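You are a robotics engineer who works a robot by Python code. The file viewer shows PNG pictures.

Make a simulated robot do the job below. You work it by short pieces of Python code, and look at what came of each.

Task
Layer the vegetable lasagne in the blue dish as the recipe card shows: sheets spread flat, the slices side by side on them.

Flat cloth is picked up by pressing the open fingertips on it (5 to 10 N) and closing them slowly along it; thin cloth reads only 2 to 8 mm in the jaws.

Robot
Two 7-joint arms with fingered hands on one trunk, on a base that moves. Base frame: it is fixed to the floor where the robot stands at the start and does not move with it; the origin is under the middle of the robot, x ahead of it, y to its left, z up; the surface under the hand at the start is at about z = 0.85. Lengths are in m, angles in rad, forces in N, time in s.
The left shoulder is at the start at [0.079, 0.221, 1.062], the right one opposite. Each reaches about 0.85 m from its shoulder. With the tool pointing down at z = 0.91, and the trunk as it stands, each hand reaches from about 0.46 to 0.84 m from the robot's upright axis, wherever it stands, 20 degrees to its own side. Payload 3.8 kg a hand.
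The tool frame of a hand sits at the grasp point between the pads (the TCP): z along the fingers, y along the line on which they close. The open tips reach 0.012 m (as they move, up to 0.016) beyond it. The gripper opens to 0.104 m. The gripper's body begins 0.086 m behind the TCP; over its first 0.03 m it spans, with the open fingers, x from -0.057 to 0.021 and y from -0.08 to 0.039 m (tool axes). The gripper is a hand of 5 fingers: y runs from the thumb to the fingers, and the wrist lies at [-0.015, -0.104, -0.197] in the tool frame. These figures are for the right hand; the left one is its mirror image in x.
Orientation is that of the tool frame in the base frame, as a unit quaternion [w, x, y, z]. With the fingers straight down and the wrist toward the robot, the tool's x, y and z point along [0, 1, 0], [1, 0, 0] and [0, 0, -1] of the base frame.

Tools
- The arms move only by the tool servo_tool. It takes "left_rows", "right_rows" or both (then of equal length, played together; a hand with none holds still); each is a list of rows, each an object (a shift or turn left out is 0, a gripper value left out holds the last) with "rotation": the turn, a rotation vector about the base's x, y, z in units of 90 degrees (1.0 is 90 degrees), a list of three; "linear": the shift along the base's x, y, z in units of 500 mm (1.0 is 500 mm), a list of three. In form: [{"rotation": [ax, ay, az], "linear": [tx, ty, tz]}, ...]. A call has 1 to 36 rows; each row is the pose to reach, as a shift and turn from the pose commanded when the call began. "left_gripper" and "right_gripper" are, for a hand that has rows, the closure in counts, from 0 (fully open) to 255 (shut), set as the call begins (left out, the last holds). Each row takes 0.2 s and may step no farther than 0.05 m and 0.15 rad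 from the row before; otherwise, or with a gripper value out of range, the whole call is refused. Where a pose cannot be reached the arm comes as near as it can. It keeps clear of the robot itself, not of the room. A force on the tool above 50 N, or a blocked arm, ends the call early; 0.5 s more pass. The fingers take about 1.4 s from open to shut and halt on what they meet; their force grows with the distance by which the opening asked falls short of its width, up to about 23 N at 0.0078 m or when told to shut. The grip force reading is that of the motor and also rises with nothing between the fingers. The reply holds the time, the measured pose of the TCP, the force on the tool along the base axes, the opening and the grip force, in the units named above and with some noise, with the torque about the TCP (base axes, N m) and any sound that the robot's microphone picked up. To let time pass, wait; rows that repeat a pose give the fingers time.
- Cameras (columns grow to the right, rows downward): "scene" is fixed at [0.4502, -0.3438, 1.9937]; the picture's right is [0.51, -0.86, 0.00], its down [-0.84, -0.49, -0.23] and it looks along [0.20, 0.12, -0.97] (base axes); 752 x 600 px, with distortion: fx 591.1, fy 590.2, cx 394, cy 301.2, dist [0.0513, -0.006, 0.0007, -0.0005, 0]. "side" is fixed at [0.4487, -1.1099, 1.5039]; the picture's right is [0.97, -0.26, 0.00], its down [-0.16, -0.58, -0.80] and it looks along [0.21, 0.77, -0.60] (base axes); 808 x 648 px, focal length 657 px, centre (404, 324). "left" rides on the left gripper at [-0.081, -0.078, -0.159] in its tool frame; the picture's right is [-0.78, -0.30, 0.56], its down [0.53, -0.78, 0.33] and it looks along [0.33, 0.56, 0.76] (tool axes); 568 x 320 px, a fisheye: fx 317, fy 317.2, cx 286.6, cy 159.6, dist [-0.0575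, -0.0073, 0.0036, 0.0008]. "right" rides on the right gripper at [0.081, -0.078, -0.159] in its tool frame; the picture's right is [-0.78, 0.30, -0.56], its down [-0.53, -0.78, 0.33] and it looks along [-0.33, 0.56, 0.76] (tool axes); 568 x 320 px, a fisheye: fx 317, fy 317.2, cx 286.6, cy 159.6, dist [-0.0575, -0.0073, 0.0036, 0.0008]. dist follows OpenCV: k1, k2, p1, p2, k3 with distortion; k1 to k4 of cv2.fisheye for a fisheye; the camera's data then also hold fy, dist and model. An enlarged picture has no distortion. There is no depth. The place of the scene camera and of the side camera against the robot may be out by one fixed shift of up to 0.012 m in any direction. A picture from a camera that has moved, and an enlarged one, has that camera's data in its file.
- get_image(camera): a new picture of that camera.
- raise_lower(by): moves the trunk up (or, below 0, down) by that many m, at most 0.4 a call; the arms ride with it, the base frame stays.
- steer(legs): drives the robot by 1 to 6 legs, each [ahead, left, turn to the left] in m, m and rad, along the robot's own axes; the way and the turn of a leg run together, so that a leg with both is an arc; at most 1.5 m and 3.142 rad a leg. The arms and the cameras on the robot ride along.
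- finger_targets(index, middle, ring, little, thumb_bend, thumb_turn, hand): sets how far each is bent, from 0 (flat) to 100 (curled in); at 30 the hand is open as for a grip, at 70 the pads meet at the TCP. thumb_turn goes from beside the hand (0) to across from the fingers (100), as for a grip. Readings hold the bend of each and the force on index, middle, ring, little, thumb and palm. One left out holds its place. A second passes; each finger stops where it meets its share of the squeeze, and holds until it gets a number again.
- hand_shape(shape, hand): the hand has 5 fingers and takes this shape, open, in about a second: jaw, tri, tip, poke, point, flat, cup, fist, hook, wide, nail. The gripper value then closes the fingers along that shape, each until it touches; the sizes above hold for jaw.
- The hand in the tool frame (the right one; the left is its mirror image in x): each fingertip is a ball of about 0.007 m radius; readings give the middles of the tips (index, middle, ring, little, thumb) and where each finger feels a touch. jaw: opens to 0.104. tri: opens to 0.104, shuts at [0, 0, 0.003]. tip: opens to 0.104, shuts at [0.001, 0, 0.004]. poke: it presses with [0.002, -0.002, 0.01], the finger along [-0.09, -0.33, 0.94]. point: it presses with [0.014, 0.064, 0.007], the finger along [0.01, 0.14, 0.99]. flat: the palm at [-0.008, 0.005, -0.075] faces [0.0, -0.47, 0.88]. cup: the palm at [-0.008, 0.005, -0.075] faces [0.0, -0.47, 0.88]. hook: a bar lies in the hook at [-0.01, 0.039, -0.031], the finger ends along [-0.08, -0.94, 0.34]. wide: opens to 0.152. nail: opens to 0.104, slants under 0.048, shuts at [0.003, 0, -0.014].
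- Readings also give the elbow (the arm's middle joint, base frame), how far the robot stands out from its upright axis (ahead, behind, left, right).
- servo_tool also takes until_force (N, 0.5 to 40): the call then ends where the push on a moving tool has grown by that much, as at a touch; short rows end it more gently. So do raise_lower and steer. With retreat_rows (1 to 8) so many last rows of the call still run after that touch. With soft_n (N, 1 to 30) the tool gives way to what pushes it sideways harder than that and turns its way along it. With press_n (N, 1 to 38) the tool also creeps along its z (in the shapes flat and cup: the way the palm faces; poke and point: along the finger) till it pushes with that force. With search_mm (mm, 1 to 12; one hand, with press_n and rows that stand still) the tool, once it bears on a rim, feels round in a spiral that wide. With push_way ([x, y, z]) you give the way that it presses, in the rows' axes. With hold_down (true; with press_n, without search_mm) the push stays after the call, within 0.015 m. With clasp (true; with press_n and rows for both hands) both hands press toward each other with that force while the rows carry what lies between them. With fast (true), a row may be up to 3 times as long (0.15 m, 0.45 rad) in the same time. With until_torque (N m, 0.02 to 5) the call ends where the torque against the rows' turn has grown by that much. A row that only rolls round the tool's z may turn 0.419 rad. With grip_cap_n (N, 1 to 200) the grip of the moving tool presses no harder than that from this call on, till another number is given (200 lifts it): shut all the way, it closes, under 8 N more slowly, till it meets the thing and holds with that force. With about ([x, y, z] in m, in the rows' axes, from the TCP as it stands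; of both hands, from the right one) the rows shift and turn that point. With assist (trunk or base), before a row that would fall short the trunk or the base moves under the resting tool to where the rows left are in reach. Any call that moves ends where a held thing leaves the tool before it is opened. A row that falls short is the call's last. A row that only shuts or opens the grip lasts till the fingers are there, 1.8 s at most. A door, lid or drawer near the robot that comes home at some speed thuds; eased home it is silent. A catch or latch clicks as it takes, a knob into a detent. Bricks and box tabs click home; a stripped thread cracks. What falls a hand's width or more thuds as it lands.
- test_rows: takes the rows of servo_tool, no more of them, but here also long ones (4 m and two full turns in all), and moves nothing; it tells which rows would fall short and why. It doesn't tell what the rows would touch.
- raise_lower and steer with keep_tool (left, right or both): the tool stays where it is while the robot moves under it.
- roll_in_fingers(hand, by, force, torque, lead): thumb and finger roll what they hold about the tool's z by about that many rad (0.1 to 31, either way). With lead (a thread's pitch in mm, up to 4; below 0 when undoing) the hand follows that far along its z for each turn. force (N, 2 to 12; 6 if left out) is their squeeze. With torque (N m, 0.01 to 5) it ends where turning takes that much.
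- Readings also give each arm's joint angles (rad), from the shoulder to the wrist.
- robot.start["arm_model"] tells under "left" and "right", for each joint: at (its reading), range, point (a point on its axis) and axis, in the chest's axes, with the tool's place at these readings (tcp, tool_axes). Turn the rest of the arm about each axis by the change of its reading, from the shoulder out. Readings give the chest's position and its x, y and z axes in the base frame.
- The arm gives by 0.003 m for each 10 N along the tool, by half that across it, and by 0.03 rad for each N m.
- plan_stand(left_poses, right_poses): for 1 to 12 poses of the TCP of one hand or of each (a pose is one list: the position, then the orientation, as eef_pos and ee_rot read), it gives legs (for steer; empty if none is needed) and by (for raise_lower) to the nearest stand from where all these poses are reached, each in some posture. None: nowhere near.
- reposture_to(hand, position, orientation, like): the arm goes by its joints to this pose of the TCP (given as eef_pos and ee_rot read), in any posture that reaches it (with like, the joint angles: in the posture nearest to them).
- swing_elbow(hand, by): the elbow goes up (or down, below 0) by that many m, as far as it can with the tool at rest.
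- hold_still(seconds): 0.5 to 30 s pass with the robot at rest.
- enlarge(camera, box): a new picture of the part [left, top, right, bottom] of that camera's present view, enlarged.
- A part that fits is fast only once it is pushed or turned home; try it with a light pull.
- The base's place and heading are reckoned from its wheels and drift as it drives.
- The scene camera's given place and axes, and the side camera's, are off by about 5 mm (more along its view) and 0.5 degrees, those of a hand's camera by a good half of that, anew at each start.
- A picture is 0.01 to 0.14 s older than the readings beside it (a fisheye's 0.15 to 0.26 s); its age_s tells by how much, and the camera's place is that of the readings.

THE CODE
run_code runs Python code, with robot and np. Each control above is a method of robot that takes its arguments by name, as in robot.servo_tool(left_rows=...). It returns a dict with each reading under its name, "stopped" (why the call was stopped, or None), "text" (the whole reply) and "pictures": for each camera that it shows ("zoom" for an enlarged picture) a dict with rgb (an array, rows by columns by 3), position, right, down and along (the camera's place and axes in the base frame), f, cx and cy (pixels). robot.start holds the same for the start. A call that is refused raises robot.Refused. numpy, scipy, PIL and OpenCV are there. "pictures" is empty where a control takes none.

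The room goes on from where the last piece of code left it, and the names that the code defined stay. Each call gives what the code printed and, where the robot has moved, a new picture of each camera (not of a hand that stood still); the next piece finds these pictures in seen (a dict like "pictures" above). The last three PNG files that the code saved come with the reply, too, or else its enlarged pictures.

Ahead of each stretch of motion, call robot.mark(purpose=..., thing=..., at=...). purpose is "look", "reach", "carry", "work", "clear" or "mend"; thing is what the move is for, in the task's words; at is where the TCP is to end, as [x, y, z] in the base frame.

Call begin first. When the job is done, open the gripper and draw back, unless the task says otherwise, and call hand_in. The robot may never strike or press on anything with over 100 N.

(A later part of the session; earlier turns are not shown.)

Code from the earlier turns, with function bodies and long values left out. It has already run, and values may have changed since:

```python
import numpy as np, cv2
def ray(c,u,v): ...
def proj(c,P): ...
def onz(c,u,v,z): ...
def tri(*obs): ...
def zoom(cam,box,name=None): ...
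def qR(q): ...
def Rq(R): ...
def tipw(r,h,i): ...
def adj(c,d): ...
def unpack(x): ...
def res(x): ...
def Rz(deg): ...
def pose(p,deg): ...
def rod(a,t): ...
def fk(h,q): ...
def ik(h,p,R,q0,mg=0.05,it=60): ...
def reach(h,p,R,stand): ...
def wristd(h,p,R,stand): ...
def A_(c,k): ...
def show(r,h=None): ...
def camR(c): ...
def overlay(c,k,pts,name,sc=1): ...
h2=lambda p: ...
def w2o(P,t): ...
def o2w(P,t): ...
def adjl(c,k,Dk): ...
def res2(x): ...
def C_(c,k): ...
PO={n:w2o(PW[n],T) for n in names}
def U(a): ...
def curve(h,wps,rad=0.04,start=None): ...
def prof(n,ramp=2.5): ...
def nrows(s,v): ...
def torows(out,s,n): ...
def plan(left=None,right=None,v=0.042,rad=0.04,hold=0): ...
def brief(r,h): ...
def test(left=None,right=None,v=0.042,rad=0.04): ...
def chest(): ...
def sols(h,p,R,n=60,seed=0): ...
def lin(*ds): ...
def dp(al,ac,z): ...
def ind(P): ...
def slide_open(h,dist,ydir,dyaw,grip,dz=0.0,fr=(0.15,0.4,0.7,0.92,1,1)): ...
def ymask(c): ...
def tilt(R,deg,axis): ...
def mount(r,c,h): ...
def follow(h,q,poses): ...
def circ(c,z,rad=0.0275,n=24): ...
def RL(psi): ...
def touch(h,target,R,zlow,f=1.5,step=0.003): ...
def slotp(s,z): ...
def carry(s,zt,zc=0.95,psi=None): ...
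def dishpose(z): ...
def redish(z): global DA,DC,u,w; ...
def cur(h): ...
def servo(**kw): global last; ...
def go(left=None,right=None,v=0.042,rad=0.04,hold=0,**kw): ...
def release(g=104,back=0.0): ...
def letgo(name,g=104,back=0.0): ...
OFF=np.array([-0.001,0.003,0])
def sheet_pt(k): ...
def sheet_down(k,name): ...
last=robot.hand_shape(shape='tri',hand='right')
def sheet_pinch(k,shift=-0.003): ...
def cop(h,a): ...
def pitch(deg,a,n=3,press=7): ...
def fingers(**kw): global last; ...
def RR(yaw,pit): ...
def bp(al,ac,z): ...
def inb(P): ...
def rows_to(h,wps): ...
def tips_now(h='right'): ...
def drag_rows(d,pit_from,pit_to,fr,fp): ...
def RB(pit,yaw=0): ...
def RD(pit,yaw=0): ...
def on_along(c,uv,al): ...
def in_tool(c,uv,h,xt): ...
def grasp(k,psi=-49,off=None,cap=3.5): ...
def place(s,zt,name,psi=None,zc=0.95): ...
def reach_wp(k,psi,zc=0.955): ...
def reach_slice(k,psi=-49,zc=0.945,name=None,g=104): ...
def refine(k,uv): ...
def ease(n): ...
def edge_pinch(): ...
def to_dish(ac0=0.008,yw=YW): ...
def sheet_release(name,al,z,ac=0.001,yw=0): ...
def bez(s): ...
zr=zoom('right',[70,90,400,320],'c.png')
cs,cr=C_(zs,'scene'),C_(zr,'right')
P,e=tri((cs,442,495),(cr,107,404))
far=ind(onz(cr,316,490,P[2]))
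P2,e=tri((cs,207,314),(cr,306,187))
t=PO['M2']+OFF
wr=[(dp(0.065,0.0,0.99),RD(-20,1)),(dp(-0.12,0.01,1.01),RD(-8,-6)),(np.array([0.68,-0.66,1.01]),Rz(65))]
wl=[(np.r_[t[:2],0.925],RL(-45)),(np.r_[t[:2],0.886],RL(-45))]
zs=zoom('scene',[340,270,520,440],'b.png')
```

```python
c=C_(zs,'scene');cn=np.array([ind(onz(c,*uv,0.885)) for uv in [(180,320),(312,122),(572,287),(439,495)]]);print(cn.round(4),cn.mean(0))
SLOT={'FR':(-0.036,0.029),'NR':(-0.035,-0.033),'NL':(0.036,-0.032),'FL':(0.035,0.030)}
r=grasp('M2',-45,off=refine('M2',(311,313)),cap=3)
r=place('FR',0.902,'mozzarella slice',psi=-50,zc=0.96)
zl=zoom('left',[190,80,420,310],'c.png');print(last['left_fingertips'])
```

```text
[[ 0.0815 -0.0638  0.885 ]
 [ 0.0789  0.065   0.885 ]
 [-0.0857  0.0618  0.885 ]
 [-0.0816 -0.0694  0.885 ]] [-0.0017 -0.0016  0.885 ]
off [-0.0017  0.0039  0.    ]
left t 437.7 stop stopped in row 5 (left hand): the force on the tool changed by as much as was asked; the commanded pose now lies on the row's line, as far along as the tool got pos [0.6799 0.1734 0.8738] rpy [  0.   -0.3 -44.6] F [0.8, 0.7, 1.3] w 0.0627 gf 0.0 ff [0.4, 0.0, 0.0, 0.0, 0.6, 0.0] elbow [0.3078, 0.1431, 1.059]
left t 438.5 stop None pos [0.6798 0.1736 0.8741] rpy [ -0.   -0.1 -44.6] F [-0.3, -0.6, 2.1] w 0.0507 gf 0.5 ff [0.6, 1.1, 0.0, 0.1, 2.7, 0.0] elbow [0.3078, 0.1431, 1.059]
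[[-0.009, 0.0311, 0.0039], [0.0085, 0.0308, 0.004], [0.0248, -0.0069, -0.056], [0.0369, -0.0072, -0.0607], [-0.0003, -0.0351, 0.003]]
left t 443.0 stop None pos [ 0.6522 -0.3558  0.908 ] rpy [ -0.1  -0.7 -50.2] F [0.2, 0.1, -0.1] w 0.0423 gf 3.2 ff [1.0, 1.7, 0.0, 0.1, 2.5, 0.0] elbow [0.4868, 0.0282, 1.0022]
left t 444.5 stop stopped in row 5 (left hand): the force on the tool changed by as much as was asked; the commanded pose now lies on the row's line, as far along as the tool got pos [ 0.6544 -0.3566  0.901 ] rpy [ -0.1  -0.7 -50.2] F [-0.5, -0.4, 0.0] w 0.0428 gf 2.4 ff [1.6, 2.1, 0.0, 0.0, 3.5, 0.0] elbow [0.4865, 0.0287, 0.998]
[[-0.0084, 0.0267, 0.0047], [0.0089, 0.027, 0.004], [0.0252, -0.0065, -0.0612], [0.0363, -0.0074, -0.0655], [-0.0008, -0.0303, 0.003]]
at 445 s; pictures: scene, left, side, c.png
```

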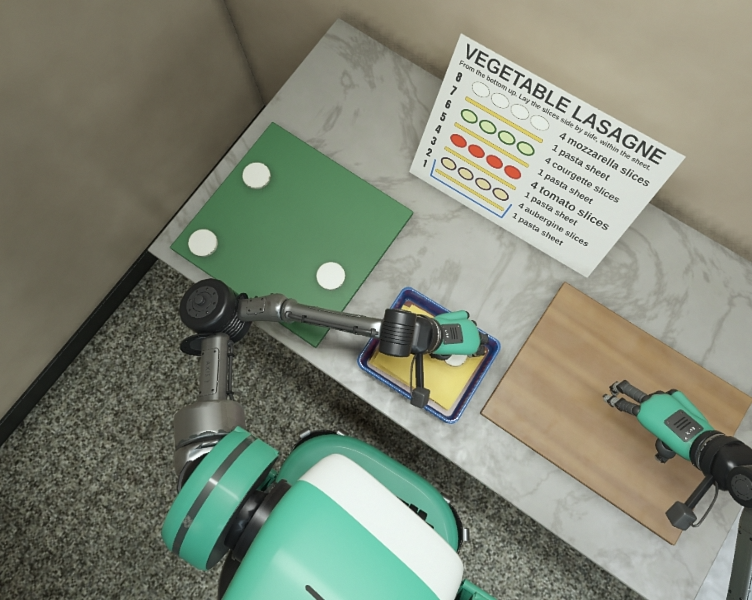

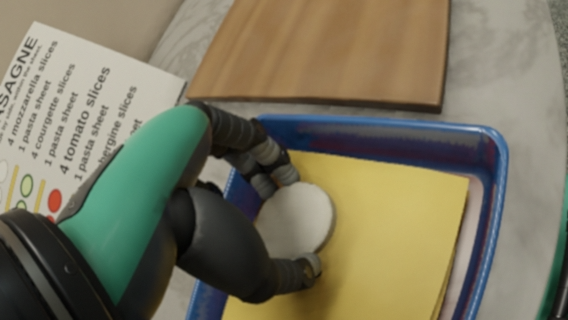

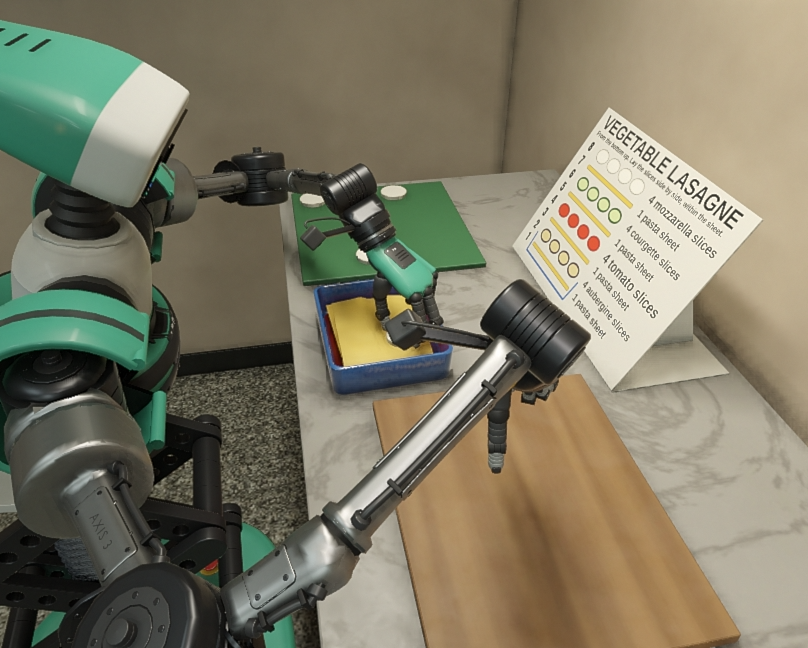

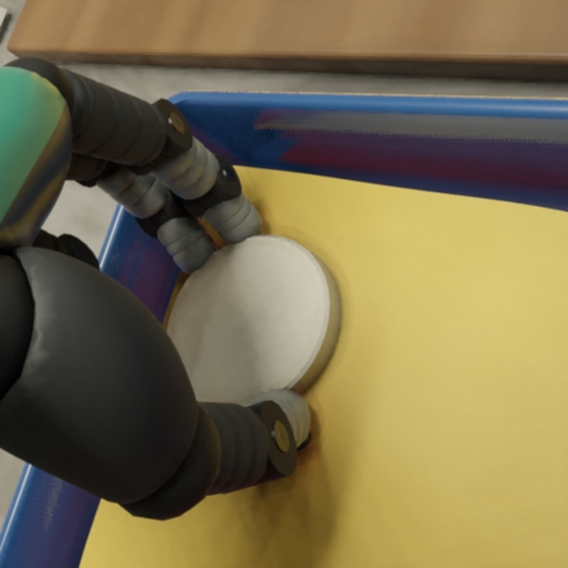

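```python
r=letgo('mozzarella slice',g=104)
r=reach_slice('M4',-50,0.955,'mozzarella slice',g=100)
zs=zoom('scene',[340,270,520,440],'b.png');zl=zoom('left',[200,100,380,310],'c.png')
```

```text
left t 446.3 stop None pos [ 0.6554 -0.3549  0.9053] rpy [ -0.2  -0.2 -50.1] F [-0.4, -0.4, 0.4] w 0.0607 gf 0.0 ff [0.1, 0.0, 0.0, 0.0, 0.0, 0.1] elbow [0.4897, 0.0274, 0.9982]
left t 449.2 stop None pos [ 0.6637 -0.0698  0.8862] rpy [ -0.   -0.5 -50. ] F [-0.8, -0.9, -0.4] w 0.0623 gf 0.1 ff [0.1, 0.1, 0.1, 0.1, 0.1, 0.1] elbow [0.3053, 0.1422, 1.0602]
at 450 s; pictures: scene, left, side, b.png, c.png
```

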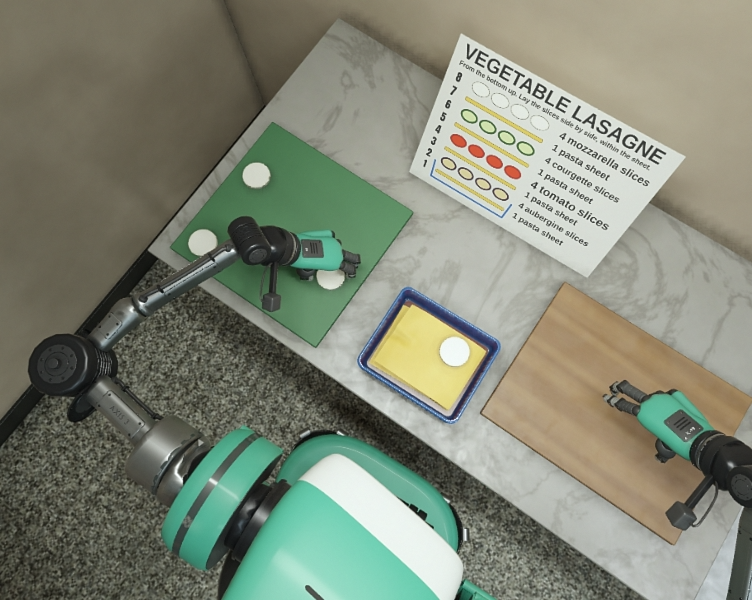

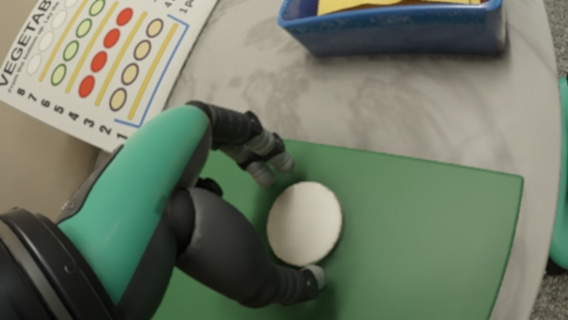

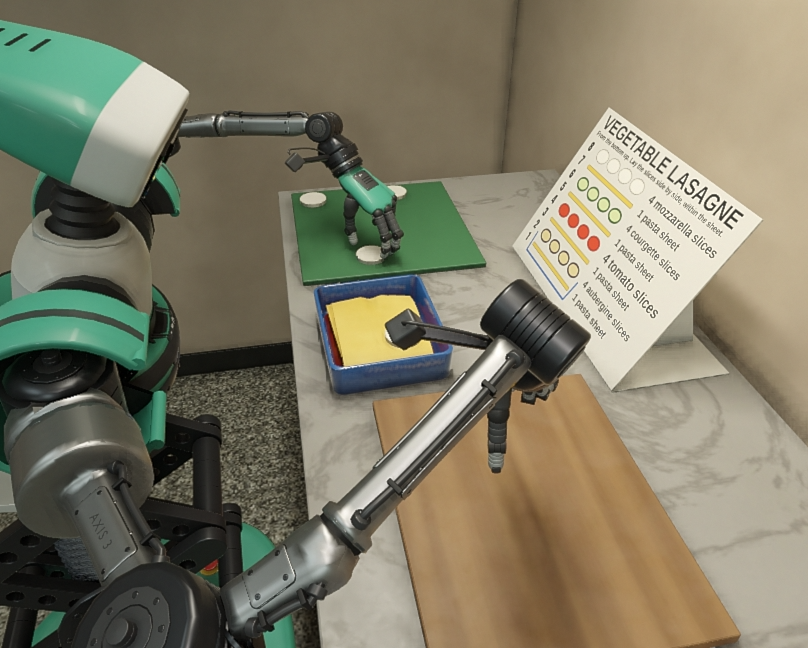

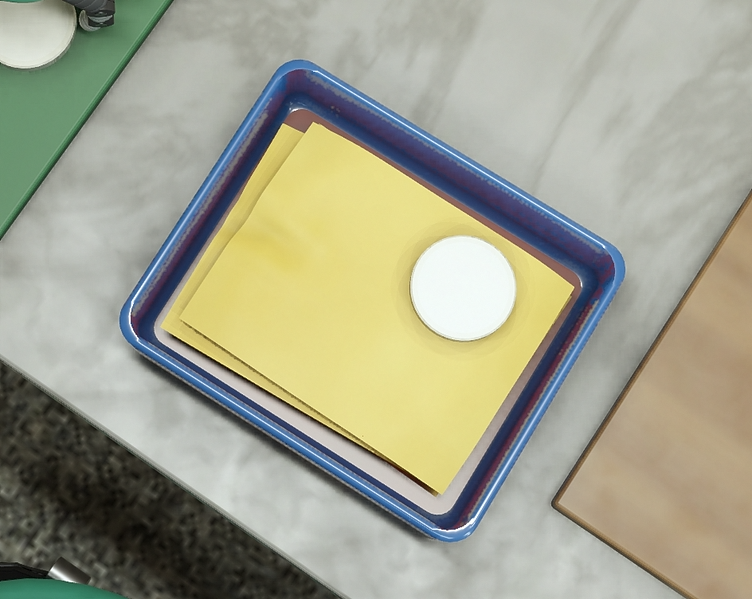

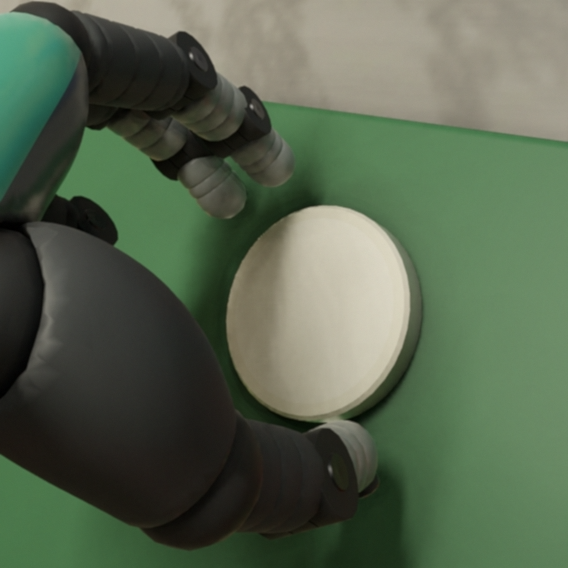

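```python
c=C_(zs,'scene');print(ind(onz(c,463,288,0.897)).round(4))
r=grasp('M4',-50,off=refine('M4',(315,311)),cap=3)
r=place('NL',0.902,'mozzarella slice',psi=-50,zc=0.955)
assert r['stopped'] and 0.896<r['left_eef_pos'][2]<0.904
r=letgo('mozzarella slice',g=106)
r=reach_slice('M1',-28,0.955,'mozzarella slice',g=100)
zs=zoom('scene',[340,270,520,440],'b.png');zl=zoom('left',[200,100,380,310],'c.png')
```

```text
[-0.0367  0.0283  0.897 ]
off [-0.0006  0.0032  0.    ]
left t 453.5 stop stopped in row 5 (left hand): the force on the tool changed by as much as was asked; the commanded pose now lies on the row's line, as far along as the tool got pos [ 0.663  -0.0717  0.8746] rpy [  0.1  -0.5 -50. ] F [0.8, 0.1, 1.7] w 0.062 gf 0.1 ff [0.0, 0.5, 0.0, 0.0, 0.4, 0.0] elbow [0.3014, 0.1418, 1.0627]
left t 454.4 stop None pos [ 0.6629 -0.0716  0.8748] rpy [ -0.   -0.4 -50. ] F [0.1, -0.2, 1.6] w 0.0504 gf 2.2 ff [0.9, 1.3, 0.0, 0.0, 2.7, 0.0] elbow [0.2995, 0.1411, 1.0621]
[[-0.0093, 0.0288, 0.004], [0.0095, 0.0301, 0.0044], [0.0253, -0.0073, -0.0559], [0.0371, -0.0076, -0.0614], [0.0008, -0.0356, 0.003]]
left t 457.2 stop None pos [ 0.595  -0.2836  0.9077] rpy [ -0.   -0.4 -50. ] F [0.6, -1.0, -0.1] w 0.0435 gf 2.7 ff [0.8, 1.4, 0.0, 0.0, 2.3, 0.0] elbow [0.4142, 0.0948, 1.002]
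left t 458.8 stop stopped in row 5 (left hand): the force on the tool changed by as much as was asked; the commanded pose now lies on the row's line, as far along as the tool got pos [ 0.5969 -0.2814  0.9014] rpy [  0.1  -0.5 -50. ] F [-0.1, -0.6, 0.6] w 0.0436 gf 2.8 ff [1.5, 2.1, 0.0, 0.1, 3.0, 0.0] elbow [0.4086, 0.0947, 0.9985]
left t 460.6 stop None pos [ 0.5974 -0.2818  0.9062] rpy [  0.1  -0.5 -50. ] F [0.0, -0.4, 0.4] w 0.0603 gf 0.0 ff [0.0, 0.0, 0.0, 0.0, 0.1, 0.0] elbow [0.4113, 0.0958, 1.0054]
left t 464.5 stop None pos [0.7673 0.1718 0.8854] rpy [  0.   -0.2 -27.7] F [-0.1, 0.0, 0.3] w 0.0619 gf 0.1 ff [0.0, 0.1, 0.1, 0.0, 0.1, 0.0] elbow [0.3788, 0.1146, 1.0245]
at 465 s; pictures: scene, left, side, b.png, c.png
```

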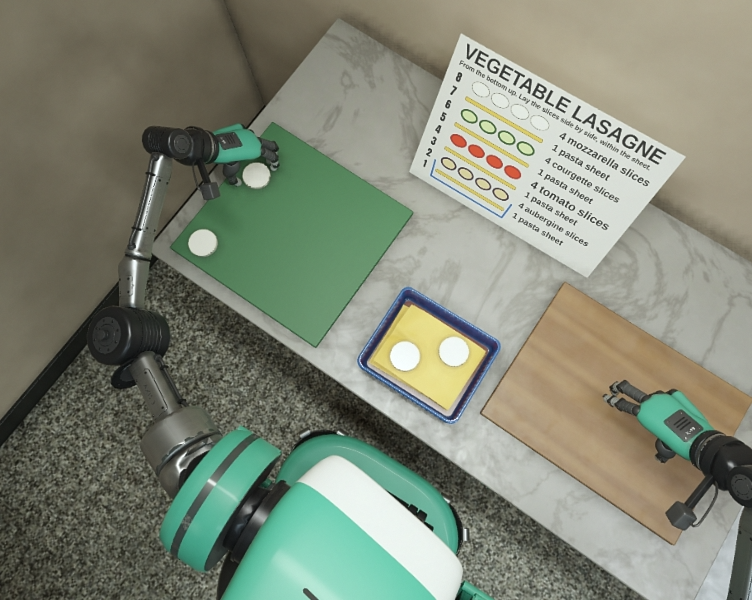

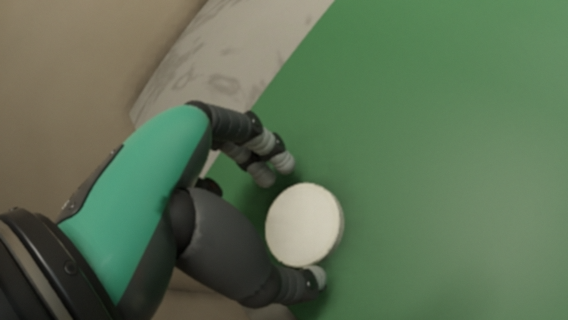

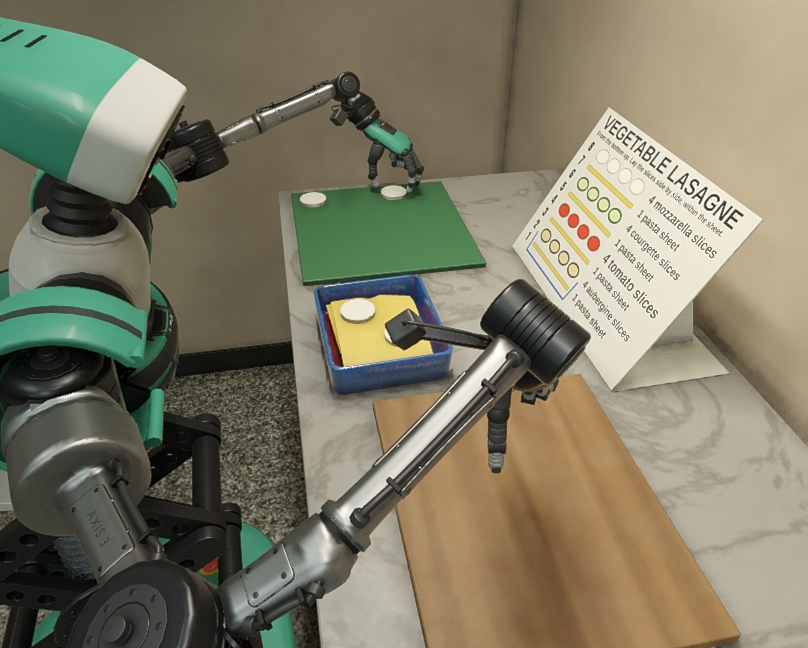

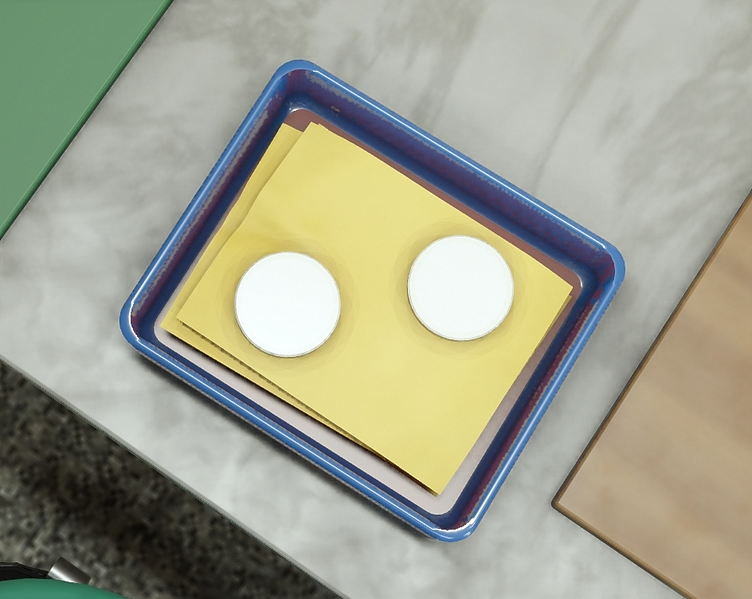

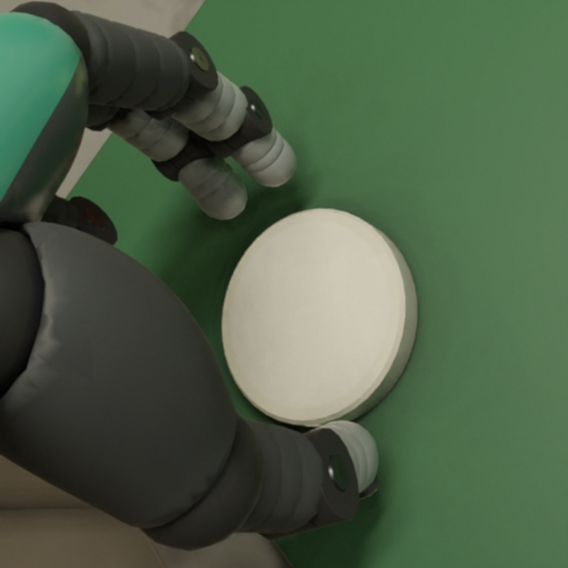

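```python
c=C_(zs,'scene');nl=ind(onz(c,288,304,0.897));print(nl.round(4),ind(onz(c,460,288,0.897)).round(4))
SLOT['FL']=(0.035,max(0.031,nl[1]+0.060));print(SLOT['FL'])
r=grasp('M1',-28,off=refine('M1',(311,315)),cap=3)
r=place('FL',0.903,'mozzarella slice',psi=-50,zc=0.955)
assert r['stopped'] and 0.896<r['left_eef_pos'][2]<0.905
r=letgo('mozzarella slice',g=108)
r=reach_slice('M3',-45,0.955,'mozzarella slice',g=100)
zs=zoom('scene',[340,270,520,440],'b.png');zl=zoom('left',[200,100,380,310],'c.png')
```

```text
[ 0.0368 -0.0278  0.897 ] [-0.0354  0.0275  0.897 ]
(0.035, np.float64(0.03220143483949106))
off [-0.0002  0.0048  0.    ]
left t 468.7 stop stopped in row 5 (left hand): the force on the tool changed by as much as was asked; the commanded pose now lies on the row's line, as far along as the tool got pos [0.7682 0.1735 0.8749] rpy [  0.2  -0.1 -27.7] F [-0.3, -0.1, 1.7] w 0.0619 gf 0.1 ff [0.0, 1.1, 0.0, 0.0, 0.1, 0.0] elbow [0.3805, 0.115, 1.0223]
left t 469.9 stop None pos [0.7677 0.1738 0.8731] rpy [  0.2  -0.1 -27.7] F [-0.4, 0.4, 1.5] w 0.0482 gf 2.6 ff [1.2, 1.3, 0.0, 0.0, 2.7, 0.0] elbow [0.3759, 0.1146, 1.0215]
[[-0.0093, 0.0299, 0.0042], [0.0086, 0.0324, 0.004], [0.0255, -0.0068, -0.058], [0.0357, -0.0081, -0.0631], [0.0005, -0.0324, 0.0031]]
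left t 473.9 stop None pos [ 0.6574 -0.2863  0.9123] rpy [ -0.2  -0.4 -50.2] F [0.3, -0.1, 0.1] w 0.0442 gf 3.0 ff [1.1, 0.9, 0.1, 0.0, 2.2, 0.0] elbow [0.4425, 0.0669, 0.9892]
left t 475.7 stop stopped in row 5 (left hand): the force on the tool changed by as much as was asked; the commanded pose now lies on the row's line, as far along as the tool got pos [ 0.6579 -0.2858  0.9003] rpy [ -0.2  -0.4 -50.2] F [0.5, -0.9, 1.8] w 0.044 gf 2.9 ff [1.7, 1.6, 0.0, 0.0, 2.3, 0.0] elbow [0.443, 0.0709, 0.986]
left t 477.4 stop None pos [ 0.6602 -0.2853  0.9061] rpy [ -0.   -0.5 -50.2] F [0.1, -0.1, -0.2] w 0.0609 gf 0.1 ff [0.0, 0.0, 0.0, 0.1, 0.1, 0.1] elbow [0.4414, 0.069, 0.9897]
left t 481.2 stop None pos [0.5933 0.1829 0.8862] rpy [  0.1  -0.3 -44.7] F [1.1, 0.3, -0.4] w 0.0637 gf 0.1 ff [0.0, 0.0, 0.0, 0.0, 0.0, 0.0] elbow [0.2257, 0.1388, 1.119]
at 482 s; pictures: scene, left, side, b.png, c.png
```

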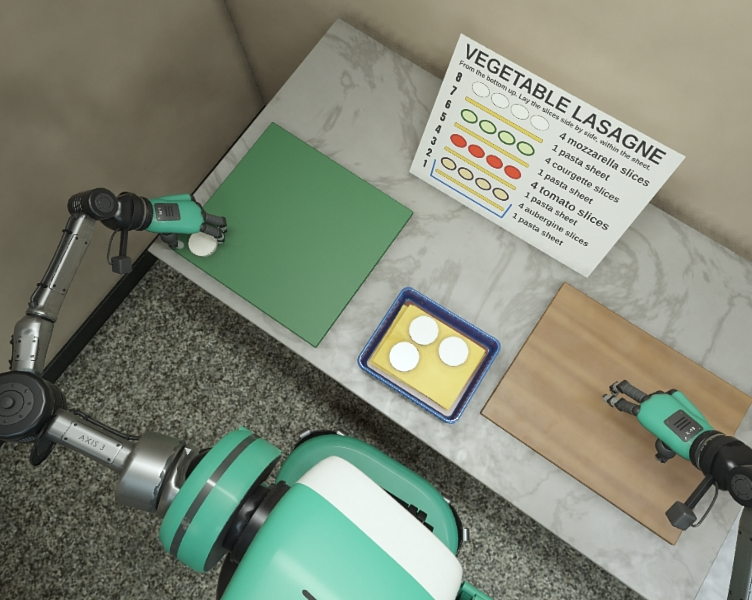

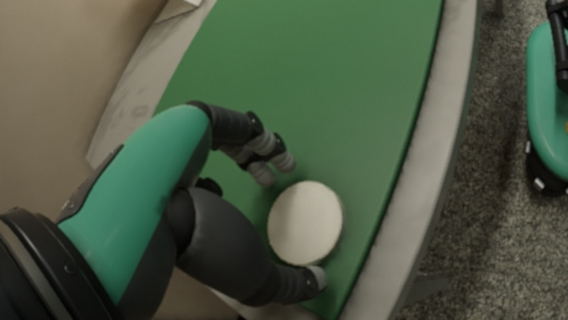

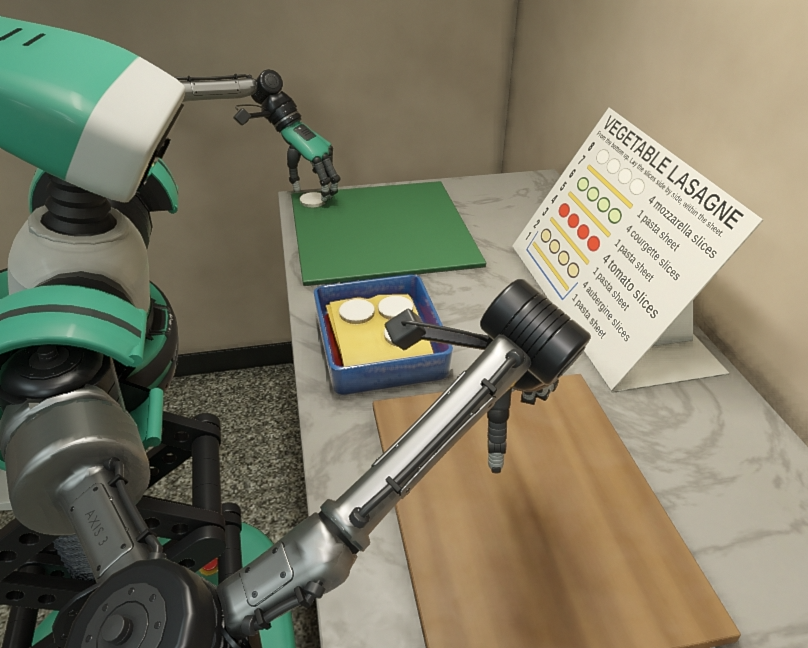

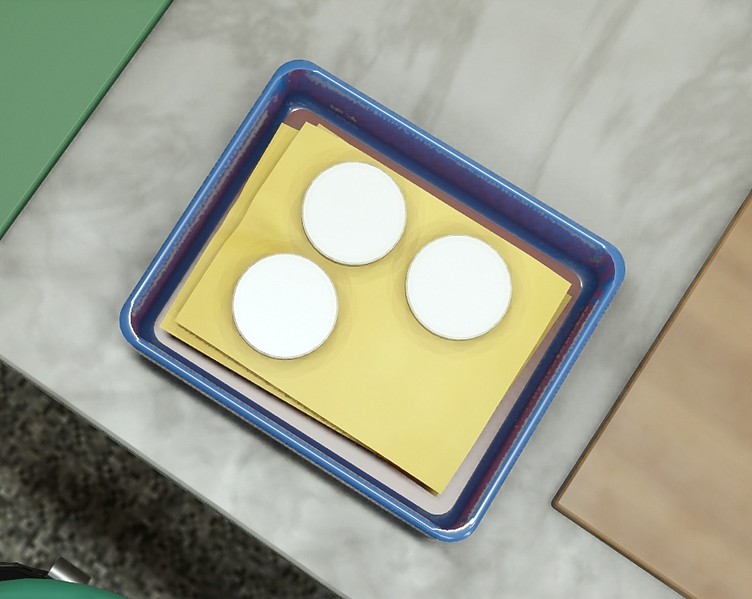

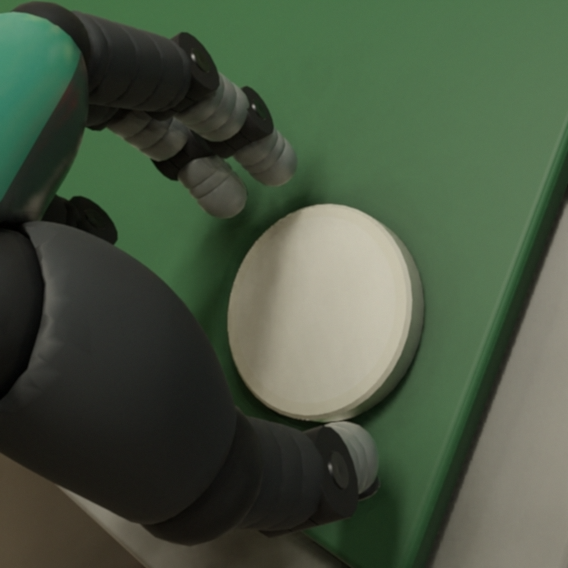

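```python
c=C_(zs,'scene');print([ind(onz(c,*uv,0.897)).round(4) for uv in [(285,306),(354,214),(459,287)]],[ind(onz(c,*uv,0.885)).round(4) for uv in [(175,321),(305,122),(571,285),(438,495)]])
SLOT['NR']=(-0.035,-0.034)
r=grasp('M3',-45,off=refine('M3',(318,310)),cap=3)
r=place('NR',0.903,'mozzarella slice',psi=-50,zc=0.957)
assert r['stopped'] and 0.896<r['left_eef_pos'][2]<0.905
zl=zoom('left',[190,80,420,310],'c.png')
```

```text
[array([ 0.0376, -0.0295,  0.897 ]), array([0.0325, 0.0316, 0.897 ]), array([-0.0347,  0.0276,  0.897 ])] [array([ 0.0835, -0.0657,  0.885 ]), array([0.0821, 0.063 , 0.885 ]), array([-0.0847,  0.0624,  0.885 ]), array([-0.0812, -0.0696,  0.885 ])]
off [-0.0016  0.0039  0.    ]
left t 485.5 stop stopped in row 5 (left hand): the force on the tool changed by as much as was asked; the commanded pose now lies on the row's line, as far along as the tool got pos [0.5928 0.1821 0.8739] rpy [  0.1  -0.3 -44.7] F [-0.1, 0.2, 0.6] w 0.0637 gf 0.2 ff [0.0, 0.8, 0.0, 0.0, 0.2, 0.0] elbow [0.2262, 0.1388, 1.1157]
left t 486.3 stop None pos [0.5928 0.1822 0.8741] rpy [  0.1  -0.3 -44.7] F [-0.6, -0.4, 2.5] w 0.0511 gf 0.5 ff [0.4, 1.2, 0.0, 0.1, 1.9, 0.1] elbow [0.2262, 0.1388, 1.1157]
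[[-0.009, 0.0301, 0.0046], [0.0079, 0.0312, 0.0037], [0.0247, -0.0065, -0.0563], [0.0367, -0.0076, -0.062], [-0.0005, -0.0348, 0.0033]]
left t 490.7 stop None pos [ 0.5911 -0.3533  0.9098] rpy [ -0.4  -0.5 -50.1] F [-0.8, 0.8, -0.5] w 0.0442 gf 2.9 ff [1.1, 1.2, 0.0, 0.1, 2.3, 0.0] elbow [0.4714, 0.0294, 0.9677]
left t 492.5 stop stopped in row 5 (left hand): the force on the tool changed by as much as was asked; the commanded pose now lies on the row's line, as far along as the tool got pos [ 0.5916 -0.3533  0.9015] rpy [ -0.3  -0.6 -50.1] F [1.1, -0.8, 2.0] w 0.0425 gf 3.3 ff [1.8, 2.2, 0.0, 0.1, 2.8, 0.0] elbow [0.4668, 0.0323, 0.9625]
at 493 s; pictures: scene, left, side, c.png
```

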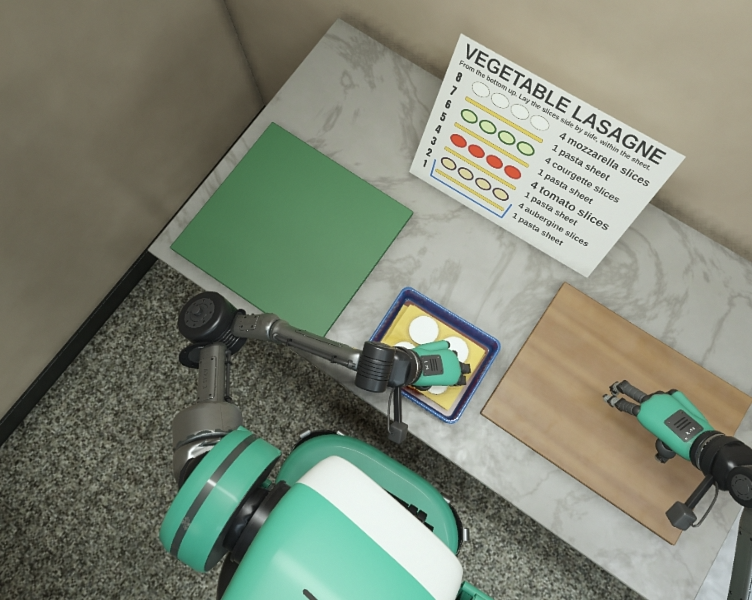

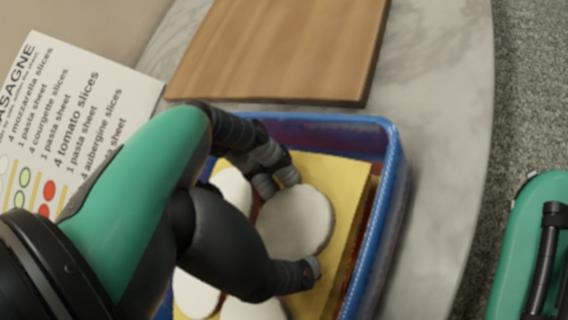

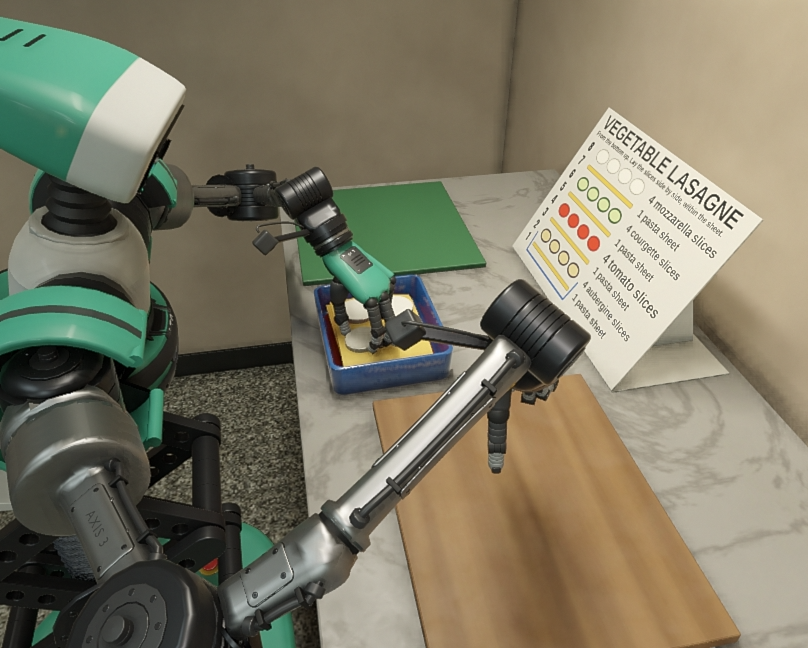

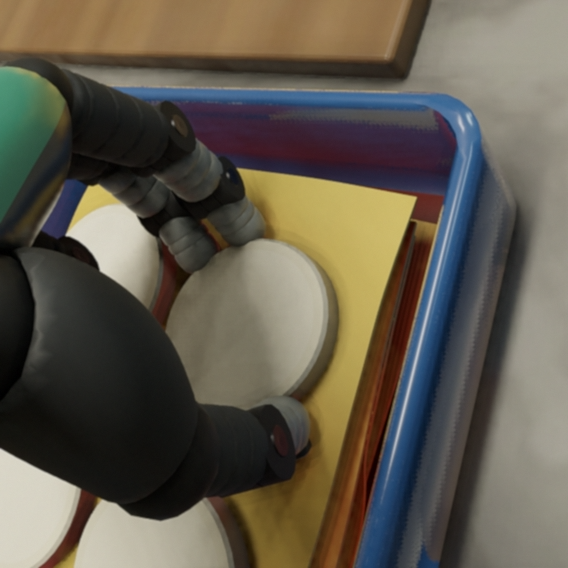

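```python
r=letgo('mozzarella slice',g=106)
p,R=cur('left')
robot.mark(purpose='clear',thing='lasagne',at=[0.60,-0.06,1.01])
r=go(left=[(np.r_[p[:2],0.94],R)],v=0.03,rad=0.01)
r=go(left=[(np.r_[p[0],p[1]+0.03,0.995],R),(np.array([0.60,-0.06,1.01]),RL(-50))],v=0.042,rad=0.04,left_gripper=0)
zs=zoom('scene',[340,270,520,440],'b.png');zd=zoom('side',[300,260,470,400],'a.png');zl=zoom('left',[260,0,460,140],'c.png');redish(zs)
```

```text
left t 494.4 stop None pos [ 0.5908 -0.3529  0.9073] rpy [ -0.3  -0.6 -50.1] F [-1.1, 0.3, -0.5] w 0.0609 gf 0.0 ff [0.1, 0.0, 0.0, 0.0, 0.1, 0.1] elbow [0.4677, 0.029, 0.9647]
left t 495.5 stop None pos [ 0.5912 -0.3524  0.9394] rpy [ -0.3  -0.1 -50.1] F [-0.6, -0.1, 0.1] w 0.0609 gf 0.1 ff [0.0, 0.0, 0.0, 0.2, 0.1, 0.0] elbow [0.4833, 0.0227, 0.9824]
left t 498.5 stop None pos [ 0.6003 -0.0569  1.0073] rpy [  0.3   0.  -50. ] F [0.3, 0.1, -0.1] w 0.1037 gf 0.1 ff [0.1, 0.0, 0.0, 0.0, 0.0, 0.0] elbow [0.2396, 0.1371, 1.1341]
dish [ 0.6266 -0.3183  0.    ] 88.6 (213.95948791503906, 179.49093627929688)
at 500 s; pictures: scene, left, side, b.png, a.png, c.png
```

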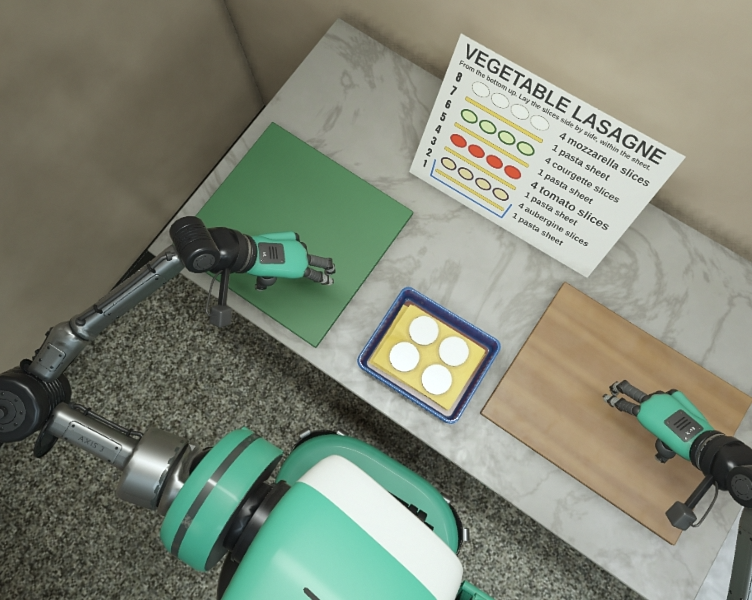

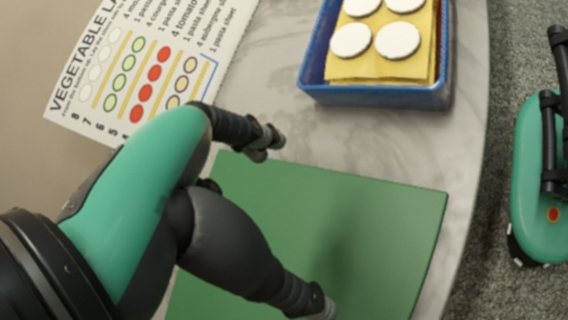

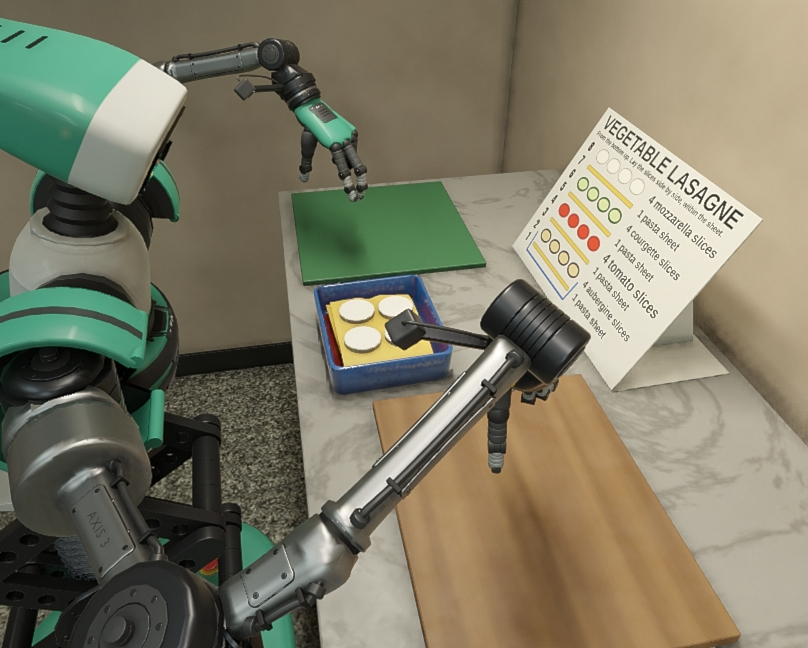

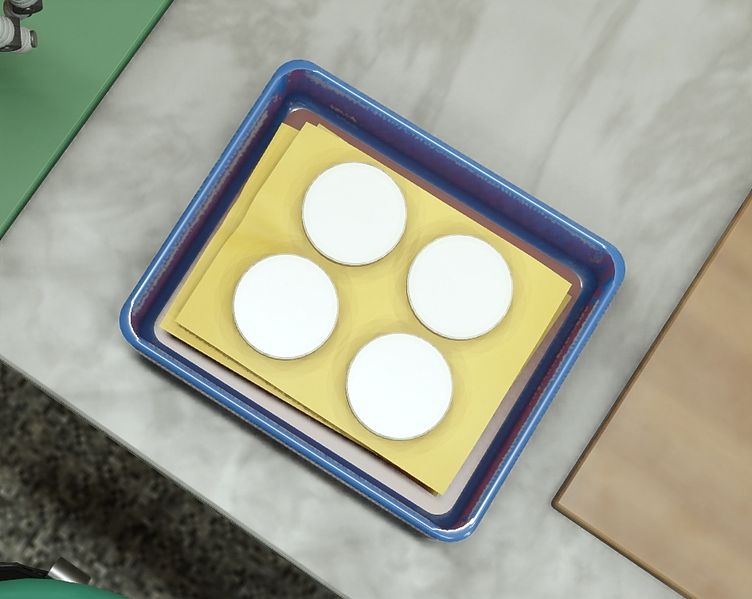

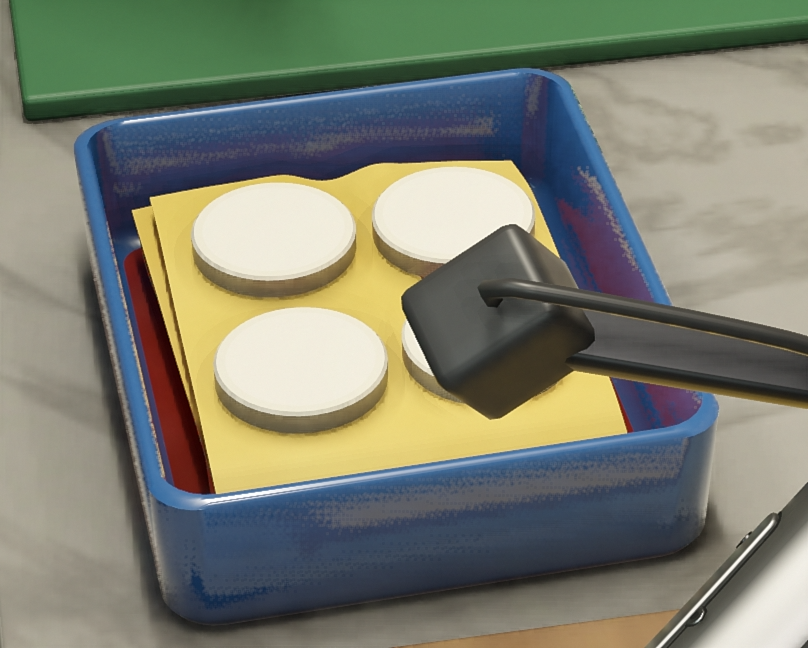

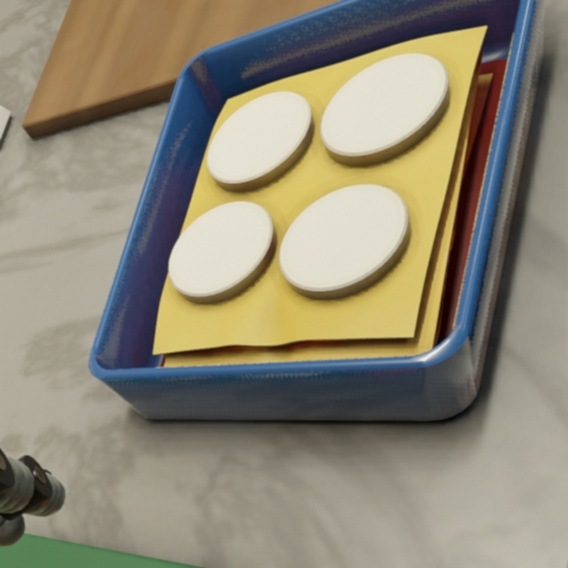

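Request:
hand_in()

```text
Handed in.
```

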